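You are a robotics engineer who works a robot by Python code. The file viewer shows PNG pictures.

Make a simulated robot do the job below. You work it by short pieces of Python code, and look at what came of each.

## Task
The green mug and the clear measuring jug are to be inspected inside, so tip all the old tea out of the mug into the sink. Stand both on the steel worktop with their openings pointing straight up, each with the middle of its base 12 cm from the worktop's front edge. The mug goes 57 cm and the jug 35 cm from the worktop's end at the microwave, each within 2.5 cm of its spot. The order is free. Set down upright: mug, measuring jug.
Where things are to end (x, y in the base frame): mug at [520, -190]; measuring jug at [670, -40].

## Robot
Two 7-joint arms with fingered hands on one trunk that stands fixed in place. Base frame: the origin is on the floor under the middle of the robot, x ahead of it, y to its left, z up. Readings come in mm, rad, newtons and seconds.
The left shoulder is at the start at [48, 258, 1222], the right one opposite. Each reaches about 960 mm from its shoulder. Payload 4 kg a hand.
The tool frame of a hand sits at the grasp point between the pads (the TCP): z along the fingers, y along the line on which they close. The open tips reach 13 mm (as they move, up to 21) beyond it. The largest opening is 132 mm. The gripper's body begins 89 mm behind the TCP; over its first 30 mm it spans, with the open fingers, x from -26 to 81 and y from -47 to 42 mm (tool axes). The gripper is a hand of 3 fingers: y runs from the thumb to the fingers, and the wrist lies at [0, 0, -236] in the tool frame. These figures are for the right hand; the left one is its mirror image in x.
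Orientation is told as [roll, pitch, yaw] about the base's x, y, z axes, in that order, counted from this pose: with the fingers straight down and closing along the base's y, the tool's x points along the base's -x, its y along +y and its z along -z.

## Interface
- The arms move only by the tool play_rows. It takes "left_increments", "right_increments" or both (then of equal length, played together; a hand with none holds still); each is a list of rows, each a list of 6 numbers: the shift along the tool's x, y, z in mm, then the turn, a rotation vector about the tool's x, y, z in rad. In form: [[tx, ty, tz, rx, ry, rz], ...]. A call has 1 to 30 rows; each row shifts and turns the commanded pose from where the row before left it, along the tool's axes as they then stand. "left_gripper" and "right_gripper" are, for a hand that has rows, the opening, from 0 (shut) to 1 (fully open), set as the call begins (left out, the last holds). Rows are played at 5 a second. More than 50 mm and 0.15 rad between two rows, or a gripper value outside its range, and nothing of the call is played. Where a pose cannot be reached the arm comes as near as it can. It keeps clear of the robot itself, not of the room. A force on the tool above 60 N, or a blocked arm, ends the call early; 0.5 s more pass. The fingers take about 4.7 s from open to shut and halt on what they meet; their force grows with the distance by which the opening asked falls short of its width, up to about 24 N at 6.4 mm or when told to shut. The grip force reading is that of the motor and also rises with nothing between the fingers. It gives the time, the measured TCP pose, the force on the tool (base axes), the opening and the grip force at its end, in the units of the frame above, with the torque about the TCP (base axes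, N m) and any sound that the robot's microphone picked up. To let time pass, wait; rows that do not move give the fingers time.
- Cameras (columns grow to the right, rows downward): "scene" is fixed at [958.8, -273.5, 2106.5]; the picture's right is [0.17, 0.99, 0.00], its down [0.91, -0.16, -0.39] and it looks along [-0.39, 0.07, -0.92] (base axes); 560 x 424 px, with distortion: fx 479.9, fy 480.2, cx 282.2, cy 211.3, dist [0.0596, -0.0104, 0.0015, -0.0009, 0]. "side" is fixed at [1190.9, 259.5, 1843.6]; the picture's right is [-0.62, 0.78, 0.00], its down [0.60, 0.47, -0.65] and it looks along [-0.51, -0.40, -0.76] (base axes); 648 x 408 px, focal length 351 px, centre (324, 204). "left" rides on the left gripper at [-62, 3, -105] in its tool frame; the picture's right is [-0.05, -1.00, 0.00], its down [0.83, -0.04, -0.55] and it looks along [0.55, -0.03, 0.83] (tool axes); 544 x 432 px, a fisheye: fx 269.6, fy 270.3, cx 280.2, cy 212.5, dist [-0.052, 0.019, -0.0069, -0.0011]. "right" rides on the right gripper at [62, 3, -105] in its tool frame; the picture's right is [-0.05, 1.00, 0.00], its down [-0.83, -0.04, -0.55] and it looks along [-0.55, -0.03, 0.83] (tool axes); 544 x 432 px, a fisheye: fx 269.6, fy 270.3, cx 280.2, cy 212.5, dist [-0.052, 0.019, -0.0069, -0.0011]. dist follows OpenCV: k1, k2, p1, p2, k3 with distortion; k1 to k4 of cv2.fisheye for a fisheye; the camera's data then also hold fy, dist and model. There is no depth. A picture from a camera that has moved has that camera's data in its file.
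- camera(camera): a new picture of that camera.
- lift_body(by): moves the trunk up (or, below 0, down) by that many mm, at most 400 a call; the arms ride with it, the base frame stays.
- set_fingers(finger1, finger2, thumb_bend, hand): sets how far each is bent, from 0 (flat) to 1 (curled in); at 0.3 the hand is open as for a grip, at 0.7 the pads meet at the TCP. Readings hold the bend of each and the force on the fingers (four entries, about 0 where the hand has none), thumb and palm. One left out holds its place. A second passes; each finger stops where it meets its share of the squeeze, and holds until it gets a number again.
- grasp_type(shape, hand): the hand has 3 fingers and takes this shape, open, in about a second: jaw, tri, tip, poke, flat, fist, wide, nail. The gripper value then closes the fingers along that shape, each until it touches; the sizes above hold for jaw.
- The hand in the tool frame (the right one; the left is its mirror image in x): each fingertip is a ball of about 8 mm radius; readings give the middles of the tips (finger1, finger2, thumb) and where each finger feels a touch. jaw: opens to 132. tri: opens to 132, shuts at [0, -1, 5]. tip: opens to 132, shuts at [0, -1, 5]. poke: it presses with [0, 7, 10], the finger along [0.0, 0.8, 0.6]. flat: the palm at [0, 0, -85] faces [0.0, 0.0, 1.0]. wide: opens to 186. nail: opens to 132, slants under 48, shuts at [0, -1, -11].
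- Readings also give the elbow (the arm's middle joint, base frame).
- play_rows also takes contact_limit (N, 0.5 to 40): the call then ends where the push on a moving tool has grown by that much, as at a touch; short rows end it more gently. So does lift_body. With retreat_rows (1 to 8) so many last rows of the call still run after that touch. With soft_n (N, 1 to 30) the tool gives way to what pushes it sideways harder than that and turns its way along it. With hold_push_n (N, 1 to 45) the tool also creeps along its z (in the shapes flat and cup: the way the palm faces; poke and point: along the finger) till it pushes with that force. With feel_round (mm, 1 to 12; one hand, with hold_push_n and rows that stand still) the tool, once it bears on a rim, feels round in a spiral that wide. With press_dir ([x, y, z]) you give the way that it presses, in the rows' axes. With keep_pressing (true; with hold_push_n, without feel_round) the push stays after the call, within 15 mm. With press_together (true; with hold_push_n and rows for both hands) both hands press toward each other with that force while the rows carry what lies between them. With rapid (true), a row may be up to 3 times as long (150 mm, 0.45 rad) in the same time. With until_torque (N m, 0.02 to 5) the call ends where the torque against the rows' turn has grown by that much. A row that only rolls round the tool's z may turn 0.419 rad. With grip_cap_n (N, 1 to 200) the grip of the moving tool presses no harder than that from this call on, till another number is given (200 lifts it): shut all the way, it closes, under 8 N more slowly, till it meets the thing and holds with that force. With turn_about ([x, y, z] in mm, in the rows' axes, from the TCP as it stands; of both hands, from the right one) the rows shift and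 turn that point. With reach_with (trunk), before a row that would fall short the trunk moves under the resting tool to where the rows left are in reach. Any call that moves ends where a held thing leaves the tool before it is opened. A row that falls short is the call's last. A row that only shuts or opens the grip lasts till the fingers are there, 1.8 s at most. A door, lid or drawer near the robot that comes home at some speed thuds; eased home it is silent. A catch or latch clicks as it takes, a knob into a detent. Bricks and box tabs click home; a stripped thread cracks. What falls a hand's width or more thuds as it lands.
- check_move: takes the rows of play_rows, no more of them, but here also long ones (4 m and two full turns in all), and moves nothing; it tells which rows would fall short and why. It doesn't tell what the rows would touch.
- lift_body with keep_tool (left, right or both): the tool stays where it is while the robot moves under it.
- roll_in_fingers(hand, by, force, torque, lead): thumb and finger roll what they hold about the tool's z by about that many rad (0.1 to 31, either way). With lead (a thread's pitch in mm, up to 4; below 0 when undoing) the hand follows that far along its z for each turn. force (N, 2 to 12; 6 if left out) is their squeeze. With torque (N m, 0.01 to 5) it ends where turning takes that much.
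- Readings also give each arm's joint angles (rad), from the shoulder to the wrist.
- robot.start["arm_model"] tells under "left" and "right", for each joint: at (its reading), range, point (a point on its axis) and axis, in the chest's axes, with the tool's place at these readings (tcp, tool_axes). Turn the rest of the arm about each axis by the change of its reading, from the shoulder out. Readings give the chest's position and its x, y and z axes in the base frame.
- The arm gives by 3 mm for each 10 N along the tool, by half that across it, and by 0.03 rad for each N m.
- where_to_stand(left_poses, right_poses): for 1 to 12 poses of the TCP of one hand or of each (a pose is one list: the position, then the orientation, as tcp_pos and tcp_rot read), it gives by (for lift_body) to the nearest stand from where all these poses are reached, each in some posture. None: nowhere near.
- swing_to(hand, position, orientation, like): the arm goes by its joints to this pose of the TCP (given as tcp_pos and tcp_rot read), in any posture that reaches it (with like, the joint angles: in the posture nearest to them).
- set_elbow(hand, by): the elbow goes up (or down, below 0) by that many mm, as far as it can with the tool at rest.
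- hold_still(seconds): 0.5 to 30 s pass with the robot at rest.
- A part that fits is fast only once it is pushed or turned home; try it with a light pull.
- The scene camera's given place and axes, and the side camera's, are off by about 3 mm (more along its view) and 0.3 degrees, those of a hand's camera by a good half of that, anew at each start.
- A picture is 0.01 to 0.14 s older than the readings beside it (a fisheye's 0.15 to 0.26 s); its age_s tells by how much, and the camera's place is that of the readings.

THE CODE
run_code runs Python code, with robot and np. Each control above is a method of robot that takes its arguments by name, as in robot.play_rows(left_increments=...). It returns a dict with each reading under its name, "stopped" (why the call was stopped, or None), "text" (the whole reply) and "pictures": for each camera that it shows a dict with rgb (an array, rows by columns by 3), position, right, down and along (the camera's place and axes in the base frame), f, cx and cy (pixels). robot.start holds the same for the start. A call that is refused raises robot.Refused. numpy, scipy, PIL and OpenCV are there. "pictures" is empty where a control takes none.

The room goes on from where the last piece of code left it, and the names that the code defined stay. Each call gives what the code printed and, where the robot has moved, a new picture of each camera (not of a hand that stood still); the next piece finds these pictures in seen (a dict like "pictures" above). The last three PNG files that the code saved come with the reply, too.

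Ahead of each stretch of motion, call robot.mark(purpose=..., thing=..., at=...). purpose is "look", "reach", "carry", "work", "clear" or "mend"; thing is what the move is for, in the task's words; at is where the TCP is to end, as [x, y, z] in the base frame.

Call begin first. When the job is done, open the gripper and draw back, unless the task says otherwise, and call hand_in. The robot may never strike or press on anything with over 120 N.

Request:
begin()

```text
The code runs in /workdir/runs/start0.
time_s: 0.0
left_tcp_pos: [487.0, -56.5, 1247.1]
left_tcp_rot: [0.001, 0.003, 0.0]
left_contact_force: [0.2, 0.1, -0.2]
left_torque: [0.02, 0.0, -0.02]
left_finger_gap: 131.7
left_finger_force: 0.0
left_shape: jaw
left_bend: [0.3, 0.3, 0.3]
left_finger forces: [0.0, 0.0, 0.0, 0.0, 0.1, 0.0]
left_fingertips: [[-12.0, 73.7, 4.9], [11.6, 74.1, 5.1], [-0.1, -75.7, 4.0]]
left_joint angles: [2.03, 0.131, -1.344, 1.175, -1.342, 1.943, -0.443]
left_elbow: [365.7, 271.8, 1342.7]
right_tcp_pos: [448.8, -484.0, 1254.5]
right_tcp_rot: [0.0, 0.0, -0.001]
right_contact_force: [0.2, 0.0, 0.7]
right_torque: [0.0, 0.01, 0.0]
right_finger_gap: 131.9
right_finger_force: 0.0
right_shape: jaw
right_bend: [0.3, 0.3, 0.3]
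right_finger forces: [0.0, 0.1, 0.1, 0.0, 0.0, 0.0]
right_fingertips: [[11.5, 74.1, 5.0], [-12.0, 73.2, 5.2], [-0.3, -74.5, 5.0]]
right_joint angles: [0.127, 2.232, 0.084, 1.515, -0.913, 1.682, 1.58]
right_elbow: [77.3, -527.4, 1431.0]
trunk travel left (down, up): [-253.0, 209.0]
chest position: [12.5, -3.5, 1225.3]
chest axes: [[0.9932, 0.0, -0.1165], [0.0002, 1.0, 0.002], [0.1165, -0.002, 0.9932]]
at 0 s; pictures: scene, right, left, side
```

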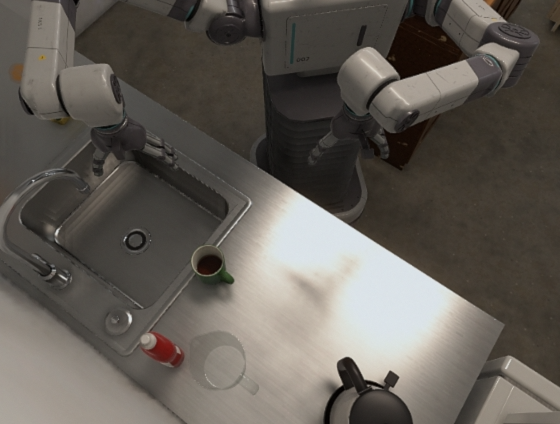

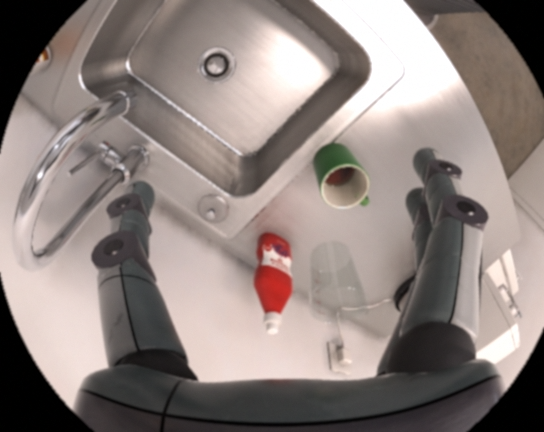

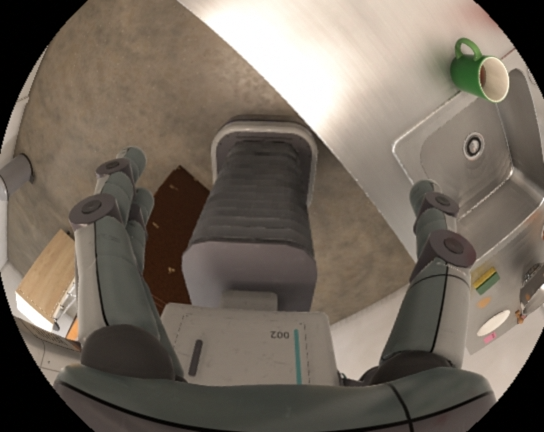

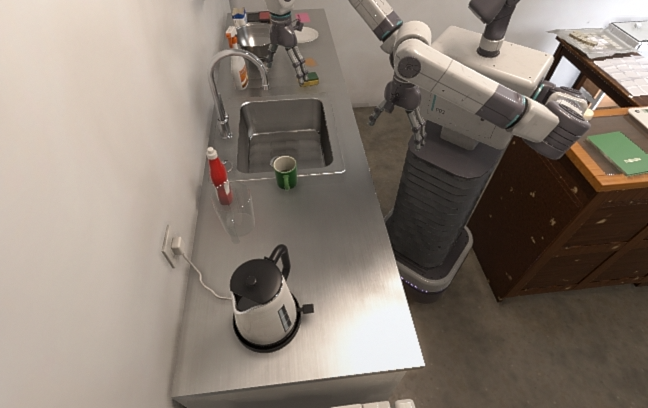

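```python
import cv2, json
from PIL import Image
S=robot.start
print(S.keys())
for k,p in S['pictures'].items():
    print(k,{a:(b if a!='rgb' else b.shape) for a,b in p.items()})
print(S['arm_model'])
def crop(p,box,s,name):
    im=Image.fromarray(p['rgb']).crop(box); im=im.resize((im.width*s,im.height*s),Image.BICUBIC); im.save(name)
P=S['pictures']
crop(P['scene'],(120,220,300,424),5,'a.png')
crop(P['side'],(180,120,330,260),7,'b.png')
crop(P['right'],(240,120,420,340),5,'c.png')
```

```text
dict_keys(['stopped', 'text', 'time_s', 'left_tcp_pos', 'left_tcp_rot', 'left_contact_force', 'left_torque', 'left_finger_gap', 'left_finger_force', 'left_shape', 'left_bend', 'left_finger forces', 'left_fingertips', 'left_joint angles', 'left_elbow', 'right_tcp_pos', 'right_tcp_rot', 'right_contact_force', 'right_torque', 'right_finger_gap', 'right_finger_force', 'right_shape', 'right_bend', 'right_finger forces', 'right_fingertips', 'right_joint angles', 'right_elbow', 'trunk travel left (down, up)', 'chest position', 'chest axes', 'pictures', 'arm_model'])
scene {'position': array([ 958.8, -273.5, 2106.5]), 'right': array([0.1688, 0.9856, 0.    ]), 'down': array([ 0.9063, -0.1552, -0.3932]), 'along': array([-0.3875,  0.0664, -0.9195]), 'f': 479.9, 'cx': 282.2, 'cy': 211.3, 'fy': 480.2, 'dist': array([ 0.0596, -0.0104,  0.0015, -0.0009,  0.    ]), 'model': 'radial', 'age_s': 0.062, 'rgb': (424, 560, 3)}
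right {'position': array([ 387.4, -480.7, 1361.4]), 'right': array([ 0.0535,  0.9986, -0.0013]), 'down': array([ 0.8309, -0.0438,  0.5546]), 'along': array([ 0.5538, -0.0308, -0.8321]), 'f': 269.6, 'cx': 280.2, 'cy': 212.5, 'fy': 270.3, 'dist': array([-0.052 ,  0.019 , -0.0069, -0.0011]), 'model': 'fisheye', 'age_s': 0.201, 'rgb': (432, 544, 3)}
left {'position': array([ 549.5,  -53.7, 1350.7]), 'right': array([ 0.0514, -0.9987, -0.0012]), 'down': array([-0.83  , -0.0434,  0.5561]), 'along': array([-0.5554, -0.0276, -0.8311]), 'f': 269.6, 'cx': 280.2, 'cy': 212.5, 'fy': 270.3, 'dist': array([-0.052 ,  0.019 , -0.0069, -0.0011]), 'model': 'fisheye', 'age_s': 0.213, 'rgb': (432, 544, 3)}
side {'position': array([1190.9,  259.5, 1843.6]), 'right': array([-0.6218,  0.7832,  0.    ]), 'down': array([ 0.5983,  0.475 , -0.6454]), 'along': array([-0.5055, -0.4013, -0.7639]), 'f': 350.8, 'cx': 324.0, 'cy': 204.0, 'age_s': 0.055, 'rgb': (408, 648, 3)}
{'left': {'at': [2.03052, 0.13055, -1.3439, 1.17496, -1.34251, 1.9422, -0.44401], 'range': [[-1.15192, 2.96706], [-0.40143, 2.56563], [-2.56563, 2.56563], [0.03491, 2.51327], [-2.86234, 2.86234], [-2.00713, 2.00713], [-3.00197, 3.00197]], 'point': [[35.7, 187.1, 0.2], [35.7, 260.6, 0.0], [126.1, 273.9, 45.1], [337.4, 274.6, 158.6], [405.2, 190.0, 217.2], [436.4, -50.8, 314.3], [442.9, -50.9, 259.6]], 'axis': [[-0.0002, -1.0, 0.002], [-0.4469, 0.0019, 0.8946], [-0.887, -0.1308, -0.4428], [0.4616, -0.2248, -0.8582], [-0.3538, 0.8405, -0.4105], [0.8969, 0.4294, 0.1062], [-0.119, 0.003, 0.9929]], 'slides': [False, False, False, False, False, False, False], 'tcp': [464.5, -51.5, 79.6], 'tool_axes': [[-0.9929, 0.0002, -0.119], [0.0005, 1.0, -0.0029], [0.119, -0.003, -0.9929]]}, 'right': {'at': [0.12723, 2.2328, 0.08378, 1.5146, -0.91193, 1.68267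, 1.579], 'range': [[-1.15192, 2.96706], [-0.40143, 2.56563], [-2.56563, 2.56563], [0.03491, 2.51327], [-2.86234, 2.86234], [-2.00713, 2.00713], [-3.00197, 3.00197]], 'point': [[35.6, -182.2, 0.9], [35.6, -255.7, 1.1], [27.4, -336.0, 63.3], [39.2, -521.6, 214.7], [150.9, -545.6, 260.9], [397.0, -478.6, 318.8], [403.5, -478.8, 264.2]], 'axis': [[-0.0002, -1.0, 0.002], [-0.9915, 0.0, -0.1304], [-0.0803, -0.7875, 0.611], [-0.1854, 0.6141, 0.7671], [0.9733, 0.0073, 0.2294], [-0.0065, 1.0, -0.0041], [0.1193, -0.0033, -0.9929]], 'slides': [False, False, False, False, False, False, False], 'tcp': [425.1, -479.4, 84.1], 'tool_axes': [[-0.9929, 0.0013, -0.1193], [0.0016, 1.0, -0.0031], [0.1193, -0.0033, -0.9929]]}}
at 0 s; pictures: a.png, b.png, c.png
```

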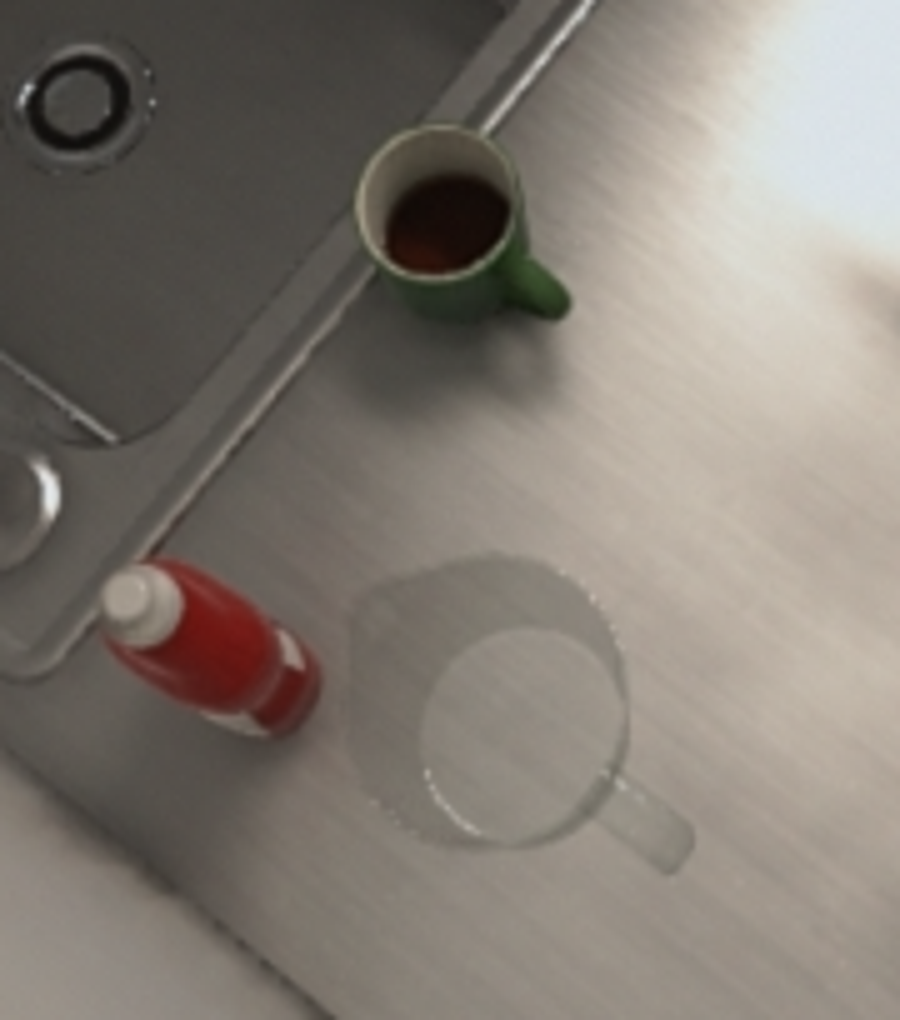

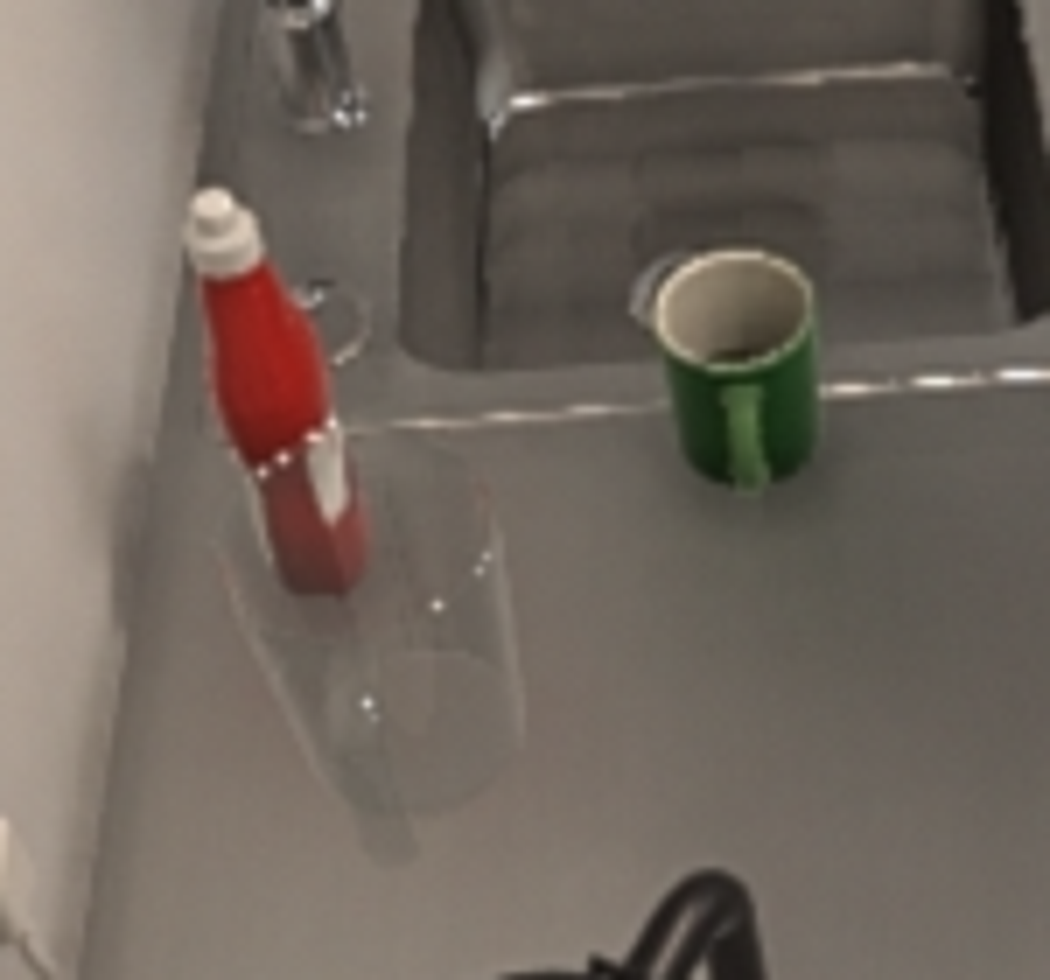

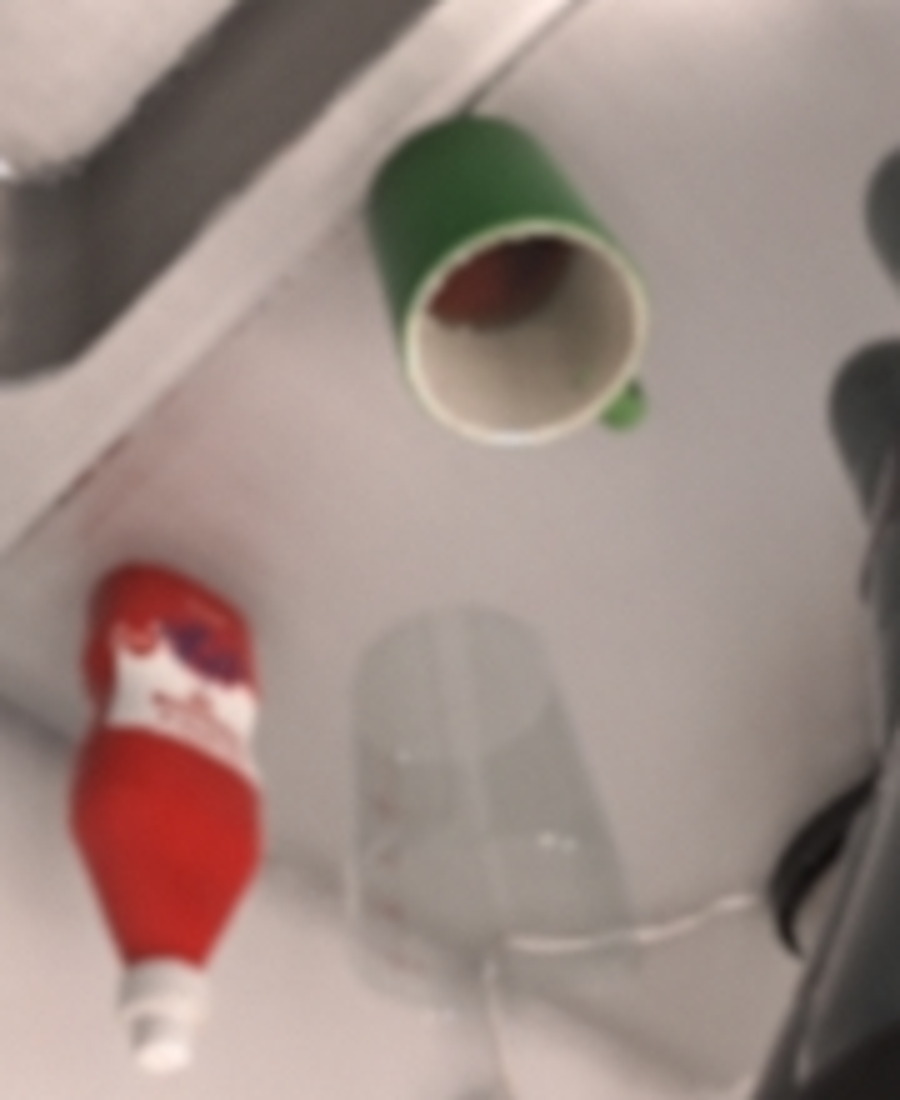

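```python
from scipy.spatial.transform import Rotation as Rot
from scipy.optimize import least_squares
np.set_printoptions(precision=3,suppress=True,linewidth=150)
def KD(p):
    K=np.array([[p['f'],0,p['cx']],[0,p.get('fy',p['f']),p['cy']],[0,0,1.]])
    return K,np.array(p.get('dist',np.zeros(5)),float)
def RC(p):
    return np.array([p['right'],p['down'],p['along']],float)
def proj(p,X):
    X=np.atleast_2d(np.array(X,float)); Xc=(X-p['position'])@RC(p).T
    K,D=KD(p)
    if p.get('model')=='fisheye':
        r=np.hypot(Xc[:,0],Xc[:,1]); th=np.arctan2(r,Xc[:,2])
        td=th*(1+D[0]*th**2+D[1]*th**4+D[2]*th**6+D[3]*th**8)
        return np.c_[K[0,0]*td*Xc[:,0]/r+K[0,2],K[1,1]*td*Xc[:,1]/r+K[1,2]]
    uv,_=cv2.projectPoints(Xc,np.zeros(3),np.zeros(3),K,D); return uv.reshape(-1,2)
def ray(p,uv):
    K,D=KD(p); uv=np.array(uv,float).reshape(-1,1,2)
    n=cv2.fisheye.undistortPoints(uv,K,D) if p.get('model')=='fisheye' else cv2.undistortPoints(uv,K,D)
    n=n.reshape(-1,2); d=np.c_[n,np.ones(len(n))]@RC(p); d/=np.linalg.norm(d,axis=1)[:,None]
    return d
def onz(p,uv,z):
    d=ray(p,uv); t=(z-p['position'][2])/d[:,2]; return p['position']+d*t[:,None]
def tri(obs):
    A=np.zeros((3,3));b=np.zeros(3)
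    for p,uv in obs:
        d=ray(p,uv)[0];M=np.eye(3)-np.outer(d,d);A+=M;b+=M@p['position']
    X=np.linalg.solve(A,b); return X,[np.round(proj(p,X)[0]-uv,1) for p,uv in obs]
def uc(box,s,pts): return (np.array(pts,float)+.5)/s-.5+np.array(box[:2])
A=lambda pts:uc((120,220),5,pts);B=lambda pts:uc((180,120),7,pts);C=lambda pts:uc((240,120),5,pts)
print('mug rim',tri([(P['scene'],A((438,203))),(P['side'],B((735,311))),(P['right'],C((527,331)))]))
print('bottle top',tri([(P['scene'],A((127,596))),(P['side'],B((211,202))),(P['right'],C((163,1052)))]))
print('jug base',tri([(P['scene'],A((523,735))),(P['side'],B((425,735))),(P['right'],C((452,685)))]))
print('corner',tri([(P['scene'],(504,323)),(P['side'],(424,366))]))
print('drain',tri([(P['scene'],A((78,103))),(P['right'],(216,64)),(P['left'],(474,146))]))
crop(P['scene'],(0,0,560,424),3,'a.png')
crop(P['side'],(120,0,480,408),3,'b.png')
crop(P['left'],(380,0,544,260),5,'c.png')
```

```text
mug rim (array([ 584.304, -393.578, 1006.848]), [array([-1.1, -2.1]), array([0.4, 1.3]), array([-0.6,  2.5])])
bottle top (array([ 768.423, -516.018, 1134.8  ]), [array([-1. , -1.4]), array([0.9, 1.7]), array([-1.1,  2.3])])
jug base (array([ 819.776, -389.77 ,  910.151]), [array([-0.3, -2.2]), array([-0.2,  1.2]), array([-0.6,  1.2])])
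corner (array([835.759, 295.054, 912.672]), [array([ 0.2, -0.5]), array([-0.5,  0.2])])
drain (array([ 397.41 , -629.057,  734.333]), [array([-0.8, -0.3]), array([0. , 2.6]), array([-1.2,  1.3])])
at 0 s; pictures: a.png, b.png, c.png
```

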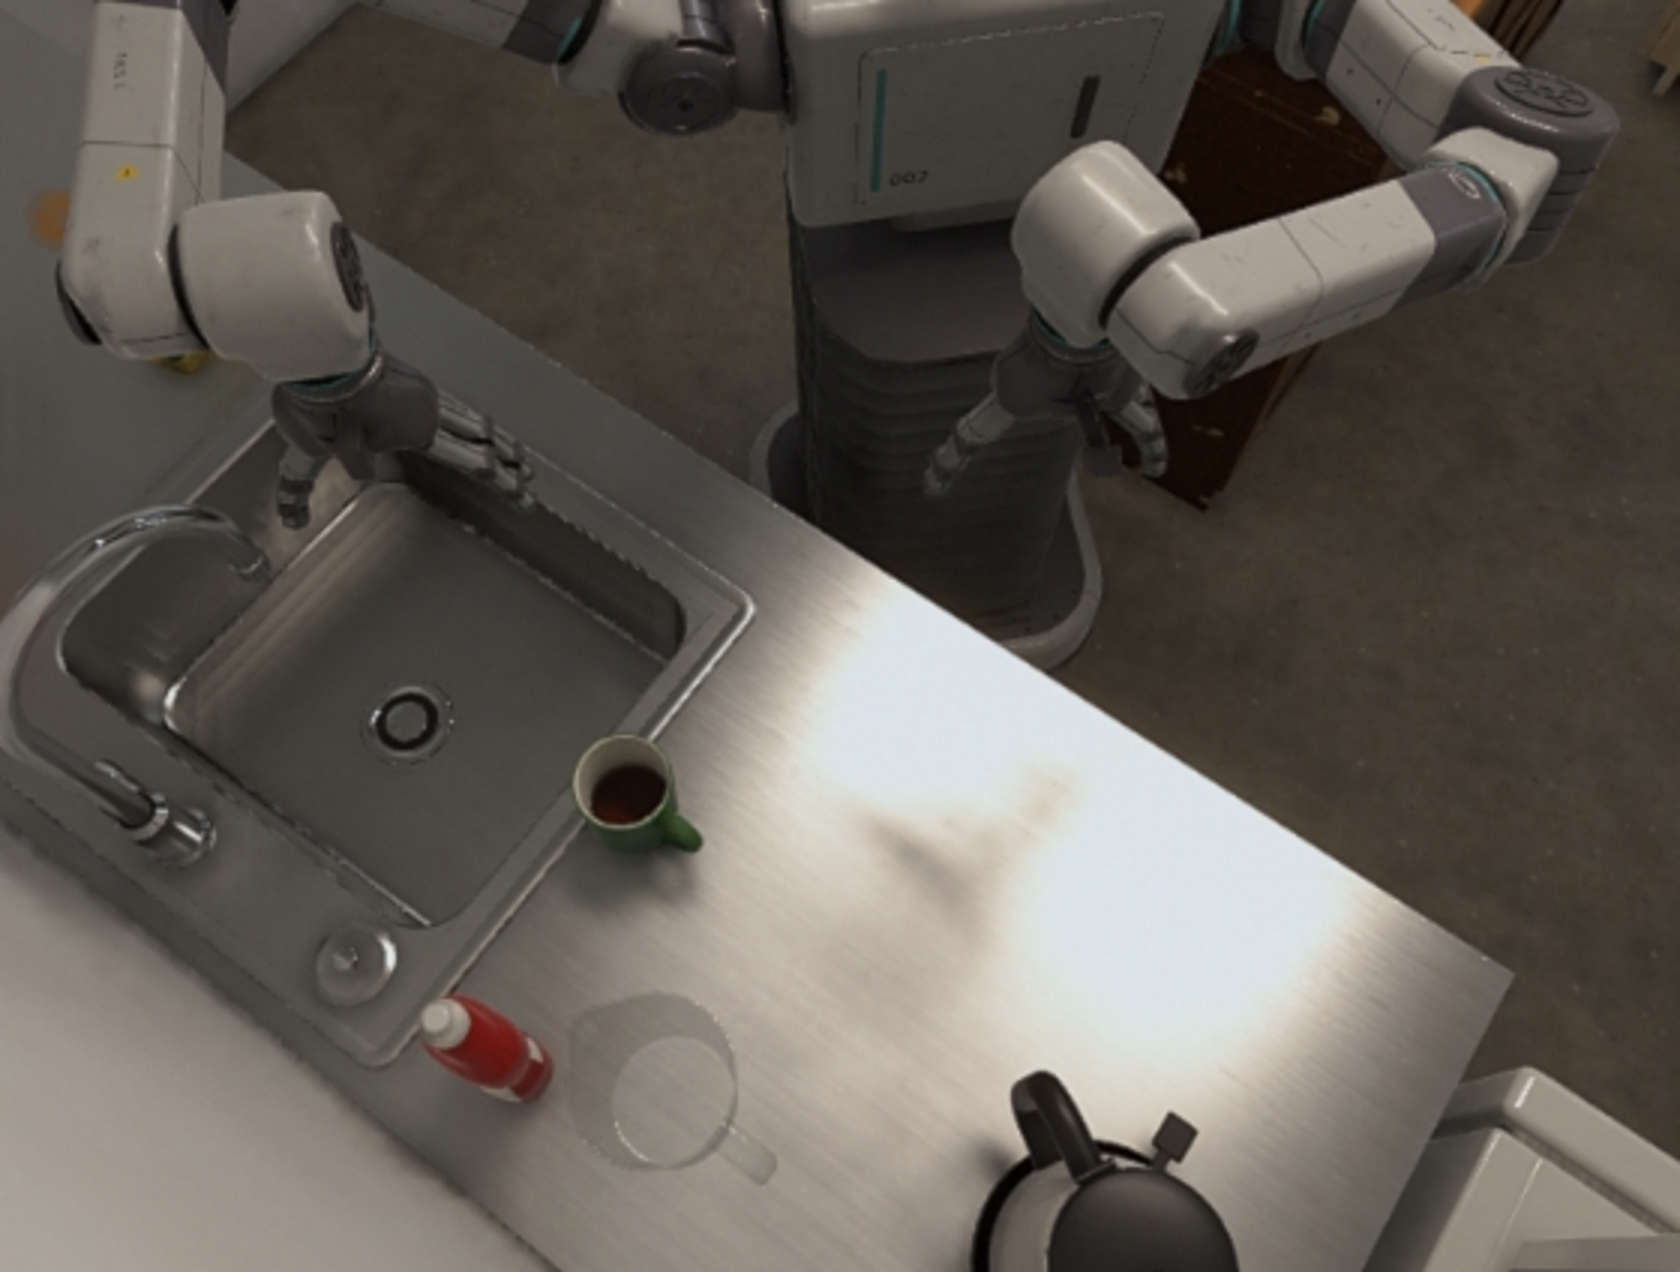

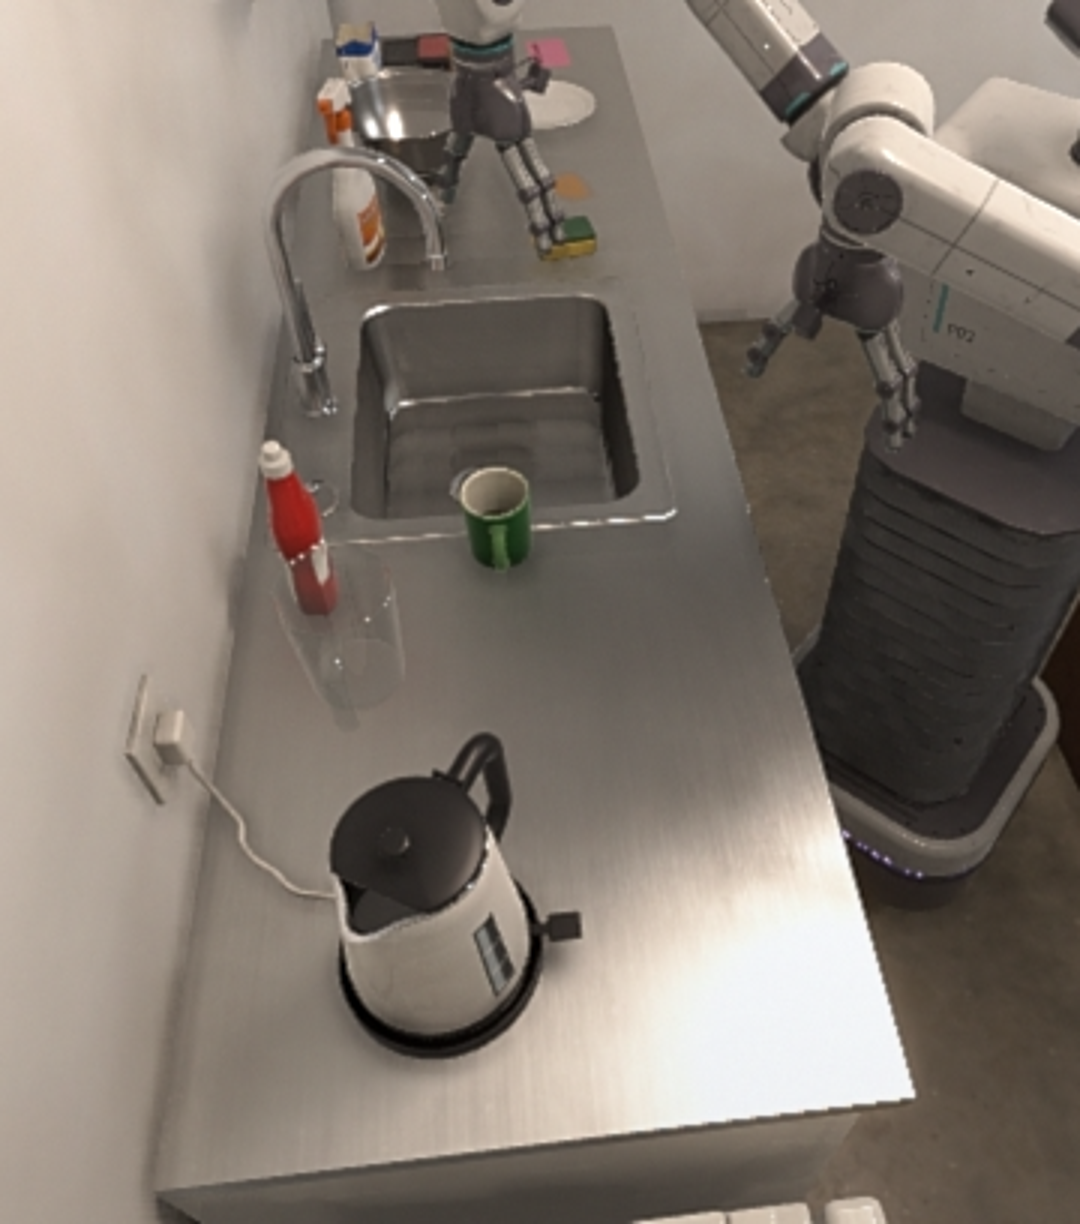

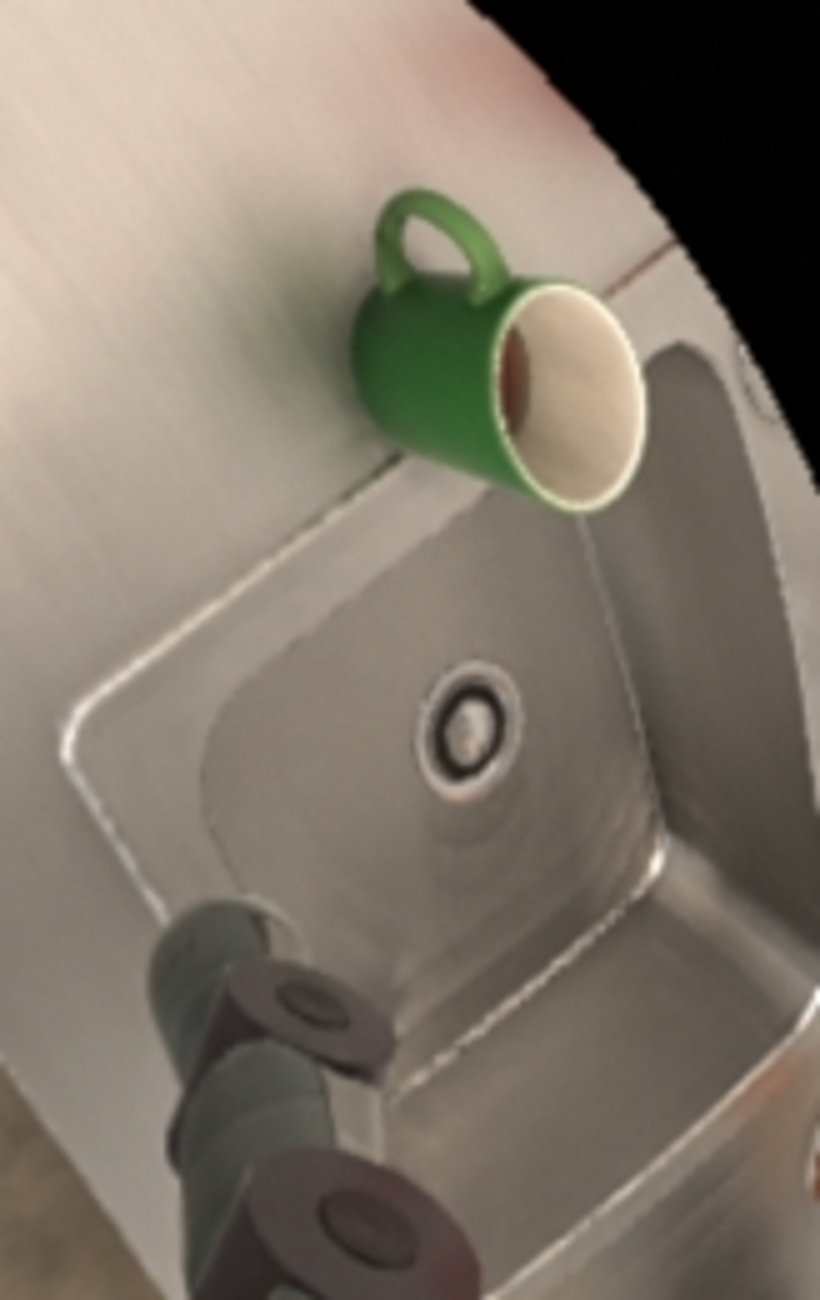

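```python
A3=lambda pts:uc((0,0),3,pts);B3=lambda pts:uc((120,0),3,pts);L5=lambda pts:uc((380,0),5,pts)
feat={
'mug':dict(scene=A((438,203)),side=B((735,311)),right=C((527,331)),left=L5((569,397))),
'bot':dict(scene=A((127,596)),side=B((211,202)),right=C((163,1052))),
'corner':dict(scene=A3((1513,972)),side=B3((915,1098))),
'drain':dict(scene=A((78,103)),right=(216,64),left=L5((469,731))),
'sinkc':dict(scene=A3((752,607)),side=B3((674,515)),left=L5((66,748))),
'plug':dict(scene=A3((343,960)),right=(212,211)),
'tap':dict(scene=A3((258,572)),side=B3((437,266))),
}
def adj(p,d):
    q=dict(p);R=Rot.from_rotvec(d[3:]).as_matrix()
    q['position']=p['position']+d[:3]
    for k in('right','down','along'): q[k]=R@p[k]
    return q
cams=['scene','side','right','left']
names=list(feat)
X0=np.array([tri([(P[c],uv) for c,uv in feat[n].items()])[0] for n in names])
for n,x in zip(names,X0):print(n,tri([(P[c],uv) for c,uv in feat[n].items()]))
R0=np.diag([-1.,1,-1])
def Rof(rpy): return Rot.from_euler('xyz',rpy).as_matrix()@R0
def rpy(R): return Rot.from_matrix(R@R0.T).as_euler('xyz')
def overlay(p,box,s,name,curves=(),pts=(),gain=1):
    im=Image.fromarray(np.clip(p['rgb'].astype(float)*gain,0,255).astype(np.uint8)).crop(box); im=np.array(im.resize((im.width*s,im.height*s),Image.BICUBIC))
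    f=lambda X:((proj(p,X)-np.array(box[:2])+.5)*s-.5)
    for c in curves: cv2.polylines(im,[np.round(f(c)*16).astype(np.int32)],False,(255,0,255),1,cv2.LINE_AA,4)
    for x in pts:
        u=f(x)[0]; cv2.circle(im,(int(u[0]),int(u[1])),4,(0,255,255),1)
    Image.fromarray(im).save(name)
tips=[]
for h in('left','right'):
    for t in S[h+'_fingertips']: tips.append(np.array(S[h+'_tcp_pos'])+Rof(S[h+'_tcp_rot'])@np.array(t))
overlay(P['scene'],(70,100,410,200),5,'a.png',pts=tips,gain=2)
overlay(P['side'],(250,30,440,160),7,'b.png',pts=tips,gain=1.5)
```

```text
mug (array([ 586.168, -392.651, 1006.124]), [array([-0.6, -1.3]), array([0.3, 1.9]), array([-0.2,  3.3]), array([0.9, 2.9])])
bot (array([ 768.423, -516.018, 1134.8  ]), [array([-1. , -1.4]), array([0.9, 1.7]), array([-1.1,  2.3])])
corner (array([836.02 , 295.041, 913.885]), [array([ 0.4, -1.1]), array([-1.1,  0.5])])
drain (array([ 396.842, -629.579,  731.412]), [array([-0.7, -0.1]), array([0.1, 2.3]), array([-1.1,  1.3])])
sinkc (array([ 409.774, -266.376,  917.059]), [array([ 0.4, -2.1]), array([-0.6,  0.8]), array([ 0.9, -0.8])])
plug (array([ 671.398, -636.454,  918.863]), [array([ 1., -0.]), array([-1. ,  0.2])])
tap (array([ 425.587, -623.166, 1137.686]), [array([ 0.3, -0.6]), array([-0.4,  0.2])])
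at 0 s; pictures: a.png, b.png
```

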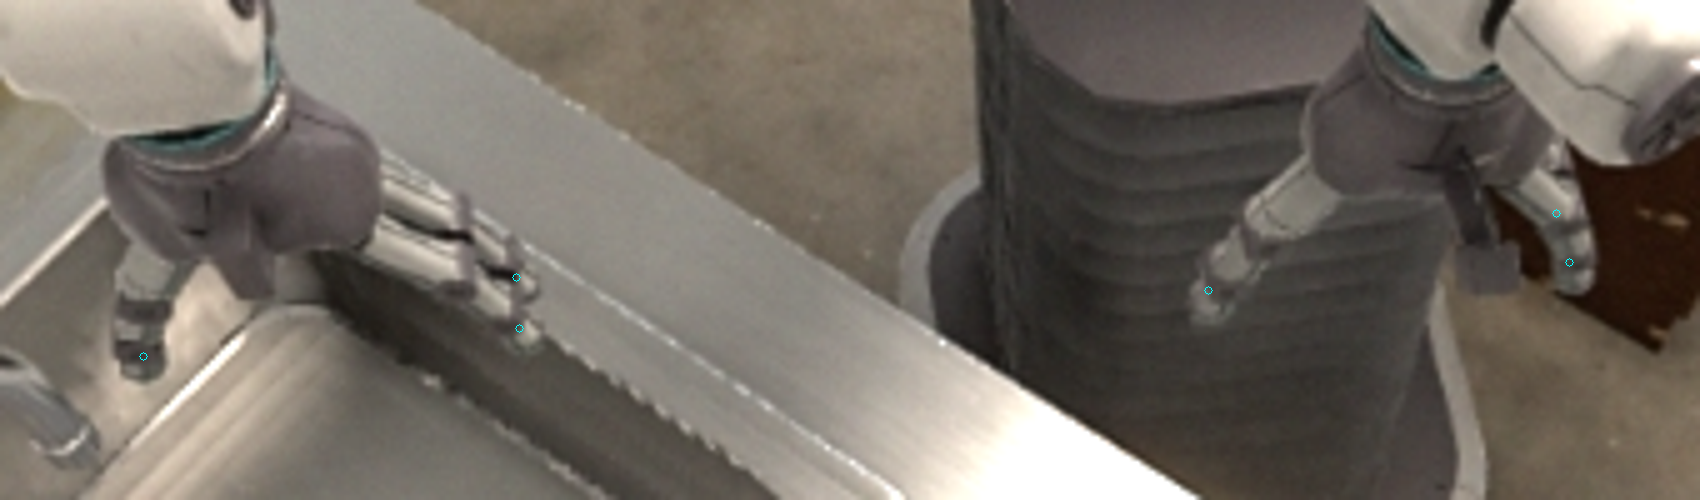

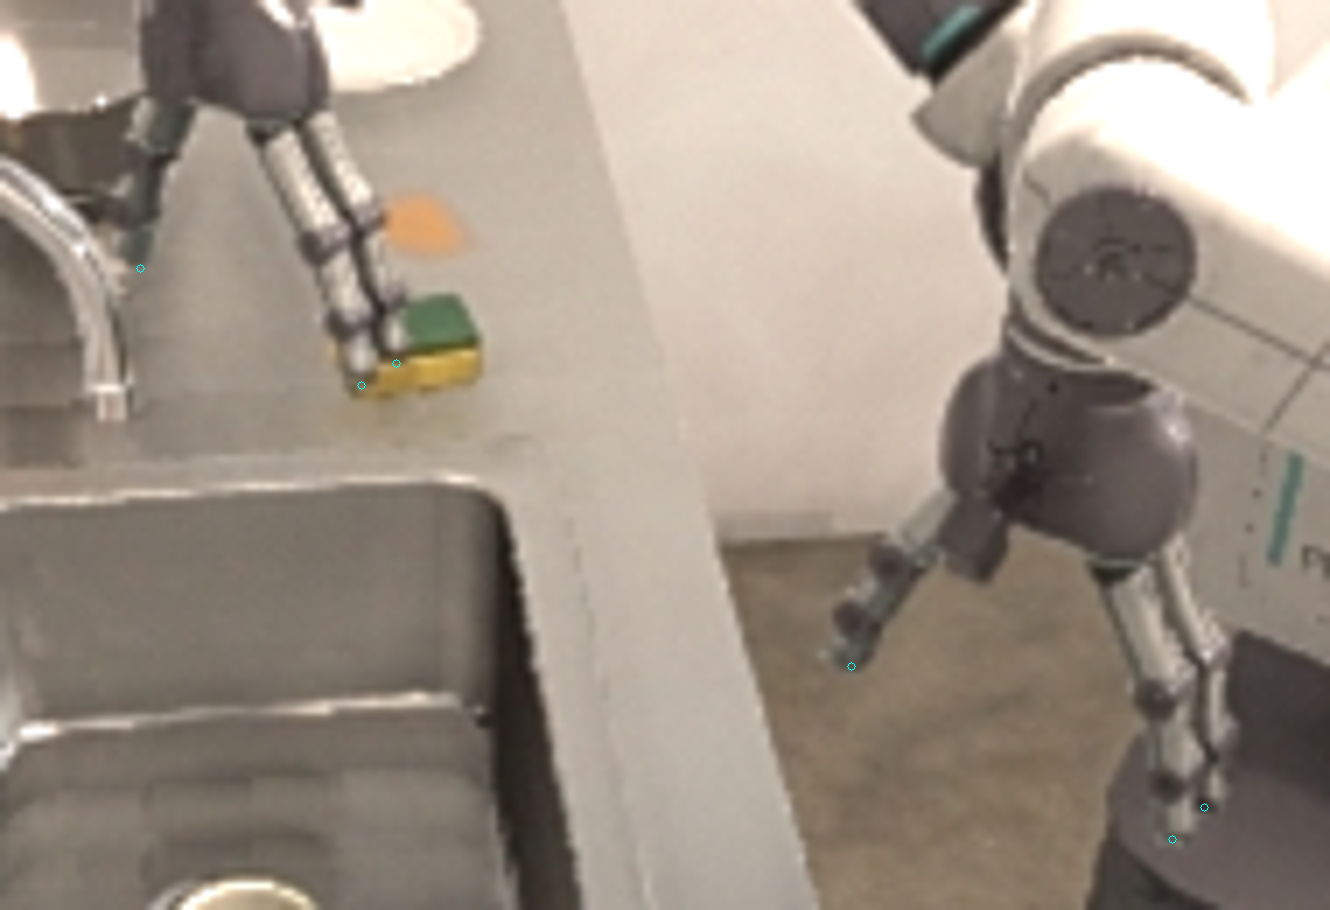

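```python
T1=lambda p:uc((70,100),5,p);T2=lambda p:uc((250,30),7,p)
for t in tips: print(t,(proj(P['scene'],t)-[70,100])*5,(proj(P['side'],t)-[250,30])*7)
known=[(tips[0],'scene',T1((1573,280))),(tips[2],'scene',T1((1207,309))),(tips[3],'scene',T1((522,290))),(tips[4],'scene',T1((527,338))),(tips[5],'scene',T1((141,367))),
(tips[0],'side',T2((1177,826))),(tips[1],'side',T2((1209,795))),(tips[2],'side',T2((847,650))),(tips[3],'side',T2((394,342))),(tips[4],'side',T2((361,366)))]
def res(v):
    d=v[:24].reshape(4,6);X=v[24:].reshape(-1,3);Q={c:adj(P[c],d[i]) for i,c in enumerate(cams)}
    r=[]
    for i in range(4):
        k=1 if i<2 else .65
        r+=list(d[i,:3]/(3*k))+list(d[i,3:]/(.005*k))
    for n,x in zip(names,X):
        for c,uv in feat[n].items(): r+=list((proj(Q[c],x)[0]-uv)/.5)
    for x,c,uv in known: r+=list((proj(Q[c],x)[0]-uv)/1.)
    return np.array(r)
sol=least_squares(res,np.r_[np.zeros(24),X0.ravel()],x_scale='jac')
dd=sol.x[:24].reshape(4,6);print(dd*[1,1,1,1000,1000,1000],sol.cost)
for n,x in zip(names,sol.x[24:].reshape(-1,3)):print(n,x)
Q={c:adj(P[c],dd[i]) for i,c in enumerate(cams)}
print('jug base',tri([(Q['scene'],A((523,735))),(Q['side'],B((425,735))),(Q['right'],C((452,685)))]))
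# average a few pictures to cut the grain
def avg(c,n=6):
    ps=[robot.camera(camera=c)['pictures'][c] for i in range(n)]
    p=dict(ps[0]);p['rgb']=np.mean([q['rgb'].astype(float) for q in ps],0);return p
def enh(p,box,s,name,curves=(),pts=(),lo=None,hi=None):
    a=np.array(p['rgb'],np.float32)[box[1]:box[3],box[0]:box[2]]
    a=cv2.resize(a,None,fx=s,fy=s,interpolation=cv2.INTER_CUBIC)
    if lo is None: lo,hi=np.percentile(a.mean(2),[12,97]);lo-=10;hi+=10
    im=np.ascontiguousarray(np.clip((a-lo)/(hi-lo)*255,0,255).astype(np.uint8))
    f=lambda X:((proj(p,X)-np.array(box[:2])+.5)*s-.5)
    for c in curves: cv2.polylines(im,[np.round(f(c)*16).astype(np.int32)],False,(255,0,255),1,cv2.LINE_AA,4)
    for x in pts:
        u=f(x)[0]; cv2.circle(im,(int(u[0]),int(u[1])),4,(0,255,255),1)
    Image.fromarray(im).save(name)
for c in cams: Q[c]['rgb']=avg(c)['rgb']
enh(Q['scene'],(170,315,280,410),9,'a.png');enh(Q['side'],(195,165,275,255),10,'b.png');enh(Q['right'],(290,225,390,340),8,'c.png')
```

```text
[ 498.985   17.205 1242.238] [[1567.482  260.619]] [[1169.485  836.149]]
[ 475.385   17.605 1242.109] [[1554.215  211.883]] [[1201.147  804.054]]
[ 487.088 -132.196 1243.024] [[1206.168  288.782]] [[848.669 663.236]]
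[ 437.374 -409.889 1249.5  ] [[514.662 275.583]] [[393.986 360.356]]
[ 460.873 -410.812 1249.3  ] [[517.322 326.381]] [[358.213 382.357]]
[ 449.025 -558.5   1249.5  ] [[141.405 354.488]] [[137.366 265.182]]
[[-0.401  0.306  1.751  2.15   3.643  5.509]
 [-1.809 -0.61  -3.091  5.732 -1.49   1.77 ]
 [ 1.045  0.121  1.14  -0.671 -2.664 -0.779]
 [-2.215  0.444 -0.471  0.541  1.714 -6.001]] 17.415170934711693
mug [ 585.043 -391.617 1003.175]
bot [ 768.456 -514.239 1133.249]
corner [829.601 301.353 903.716]
drain [ 394.138 -628.846  732.815]
sinkc [ 400.456 -268.826  903.776]
plug [ 669.993 -634.178  926.071]
tap [ 413.378 -632.441 1118.853]
jug base (array([ 820.073, -387.227,  908.691]), [array([ 0.2, -0.1]), array([-0.7, -0.2]), array([ 0.6, -0.6])])
at 0 s; pictures: a.png, b.png, c.png
```

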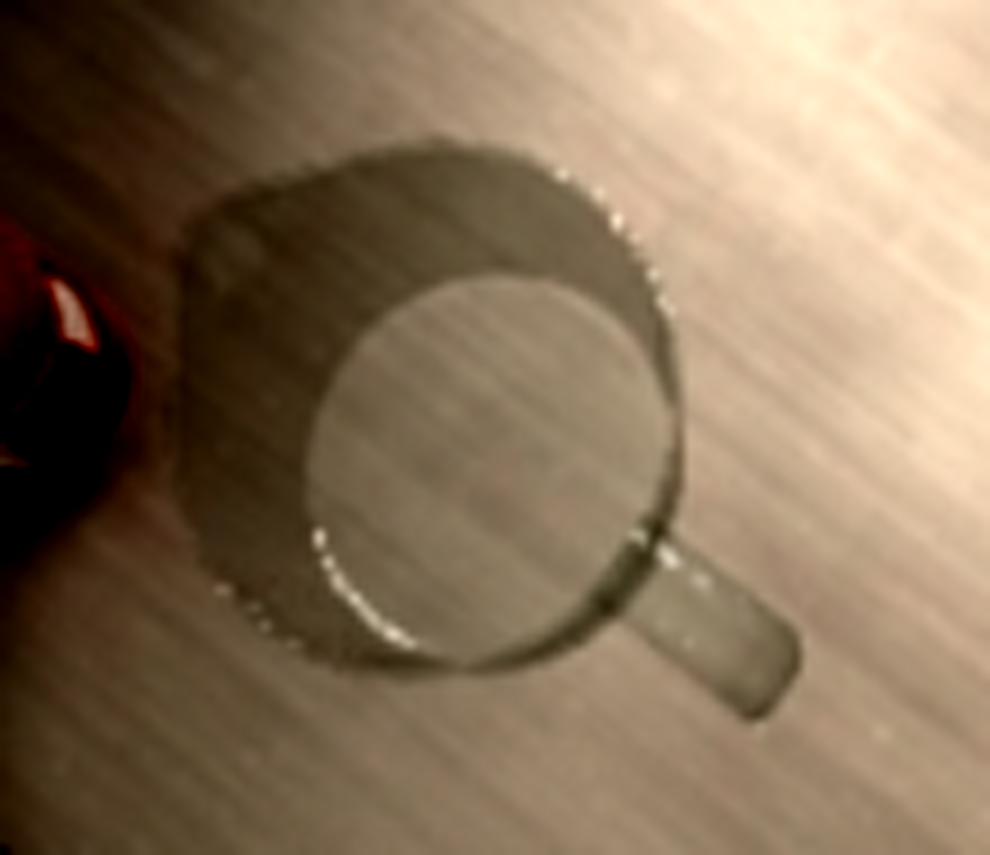

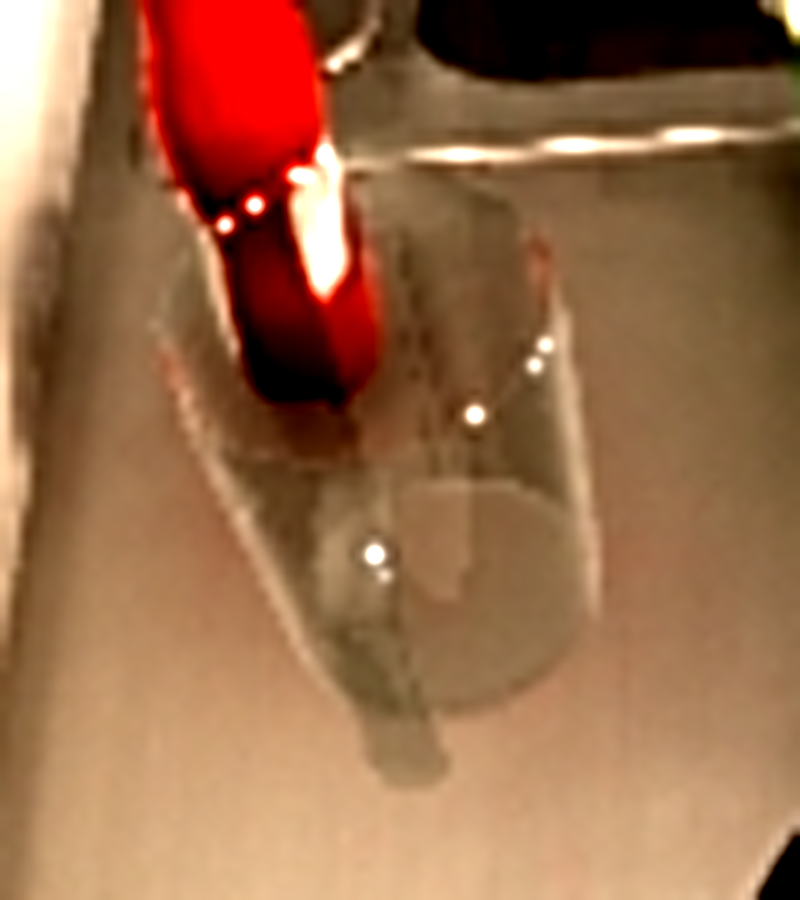

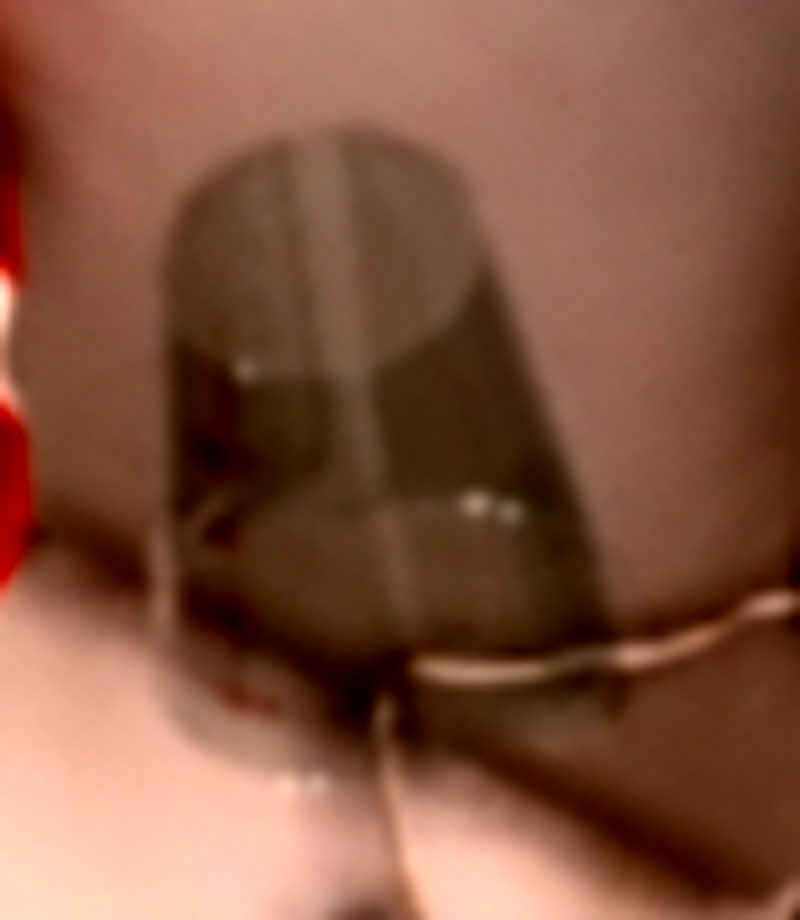

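```python
def circ(c,r,n=90):
    t=np.linspace(0,2*np.pi,n);return np.c_[c[0]+r*np.cos(t),c[1]+r*np.sin(t),np.full(n,c[2])]
def fitc(obs,x0):
    def r(v):
        return np.concatenate([np.linalg.norm(onz(p,uv,v[2])[:,:2]-v[:2],axis=1)-v[3] for p,uv in obs])
    s=least_squares(r,x0);return s.x,np.std(s.fun)
E1=lambda p:uc((170,315),9,p);E2=lambda p:uc((195,165),10,p);E3=lambda p:uc((290,225),8,p)
jr=fitc([(Q['scene'],E1([(440,140),(560,172),(620,220),(660,290),(682,400),(650,540),(560,635),(400,678),(290,650),(220,592),(175,480)])),
(Q['side'],E2([(158,320),(180,265),(225,220),(480,190),(535,235),(557,300),(540,362),(475,417),(330,465),(230,450)])),
(Q['right'],E3([(160,640),(200,750),(300,790),(480,500),(380,500),(620,680),(560,755)]))],[820,-387,1060,65]);print('jug rim',jr)
jb=fitc([(Q['scene'],E1([(305,470),(350,345),(500,272),(620,315),(675,440),(470,662),(350,610)])),
(Q['side'],E2([(470,480),(570,512),(598,590),(540,685),(450,715),(340,690)])),
(Q['right'],E3([(170,250),(220,165),(330,122),(440,160),(482,250),(430,345),(300,380),(200,350)]))],[820,-387,910,50]);print('jug base',jb)
mr=fitc([(Q['scene'],A([(355,203),(378,148),(440,124),(500,148),(521,203),(498,258),(438,283),(378,258)])),
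(Q['side'],B([(652,311),(735,250),(818,305),(735,372)])),
(Q['right'],C([(406,335),(445,252),(535,218),(620,250),(647,320),(600,415),(520,444),(440,415)])),
(Q['left'],L5([(492,380),(510,312),(558,283),(620,318),(647,405),(625,485),(578,513),(520,472)]))],[585,-391,1003,40]);print('mug rim',mr)
ZT=903
fe=onz(Q['scene'],A3([(400,263),(600,390),(850,550),(1100,710),(1350,868),(1513,972)]),ZT);print(fe)
en=onz(Q['scene'],A3([(1513,972),(1440,1120),(1368,1265)]),ZT);print(en)
print(onz(Q['side'],B3([(915,1098),(160,1195),(700,325)]),ZT))
u=fe[0]-fe[-1];u/=np.linalg.norm(u);v=np.array([-u[1],u[0],0]);print(u,v)
print('targets',fe[-1]+570*u+120*v,fe[-1]+350*u+120*v)
print('mug handle',tri([(Q['scene'],A((565,312))),(Q['left'],L5((412,188))),(Q['side'],B((748,460)))]))
print('jug handle',onz(Q['scene'],E1([(782,690)]),1010),onz(Q['scene'],E1([(782,690)]),950), onz(Q['side'],E2([(410,785)]),950))
# plan view: x up, y left
def plan(p,z,name):
    xs=np.arange(1150,100,-1.);ys=np.arange(350,-950,-1.)
    XX,YY=np.meshgrid(xs,ys,indexing='ij');uv=proj(p,np.c_[XX.ravel(),YY.ravel(),np.full(XX.size,z)]).reshape(*XX.shape,2).astype(np.float32)
    im=np.ascontiguousarray(np.clip(cv2.remap(np.array(p['rgb'],np.float32),uv[...,0],uv[...,1],cv2.INTER_CUBIC)*1.2,0,255).astype(np.uint8))
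    for x in range(200,1150,100): cv2.line(im,(0,1150-x),(1300,1150-x),(0,200,255),1);cv2.putText(im,str(x),(2,1148-x),0,.5,(255,255,0))
    for y in range(-900,350,100): cv2.line(im,(350-y,0),(350-y,1050),(0,200,255),1);cv2.putText(im,str(y),(352-y,14),0,.5,(255,255,0))
    for x,y,r in[(520,-190,40),(670,-40,55),(*mr[0][:2],40)]:cv2.circle(im,(int(350-y),int(1150-x)),r,(255,0,255),1)
    Image.fromarray(im).save(name)
plan(Q['scene'],ZT,'a.png')
m=mr[0];enh(Q['left'],(435,25,525,115),9,'b.png',curves=[circ(m[:3],m[3]),circ([m[0],m[1],ZT],m[3])],lo=0,hi=255)
enh(Q['right'],(300,130,390,220),9,'c.png',curves=[circ(m[:3],m[3]),circ([m[0],m[1],ZT],m[3])],lo=0,hi=255)
```

```text
jug rim (array([ 822.133, -385.968, 1056.534,   60.183]), np.float64(2.821656487508261))
jug base (array([ 820.394, -387.471,  911.77 ,   49.336]), np.float64(1.6891665590097902))
mug rim (array([ 585.197, -391.383, 1006.098,   39.869]), np.float64(1.2972567912377735))
[[ -35.338 -567.321  903.   ]
 [ 147.137 -382.981  903.   ]
 [ 359.756 -169.88   903.   ]
 [ 553.096   23.694  903.   ]
 [ 725.576  198.385  903.   ]
 [ 829.048  302.077  903.   ]]
[[ 829.048  302.077  903.   ]
 [ 929.521  205.622  903.   ]
 [1019.898  117.559  903.   ]]
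[[ 829.954  301.027  903.   ]
 [1268.815 -132.624  903.   ]
 [  48.682 -477.829  903.   ]]
[-0.705 -0.709  0.   ] [ 0.709 -0.705  0.   ]
targets [ 512.262 -186.744  903.   ] [667.375 -30.732 903.   ]
mug handle (array([ 637.509, -338.428,  973.067]), [array([ 0.6, -0.5]), array([1.9, 1.1]), array([-0. ,  0.9])])
jug handle [[ 892.551 -315.991 1010.   ]] [[ 888.953 -318.329  950.   ]] [[ 892.096 -315.764  950.   ]]
at 0 s; pictures: a.png, b.png, c.png
```

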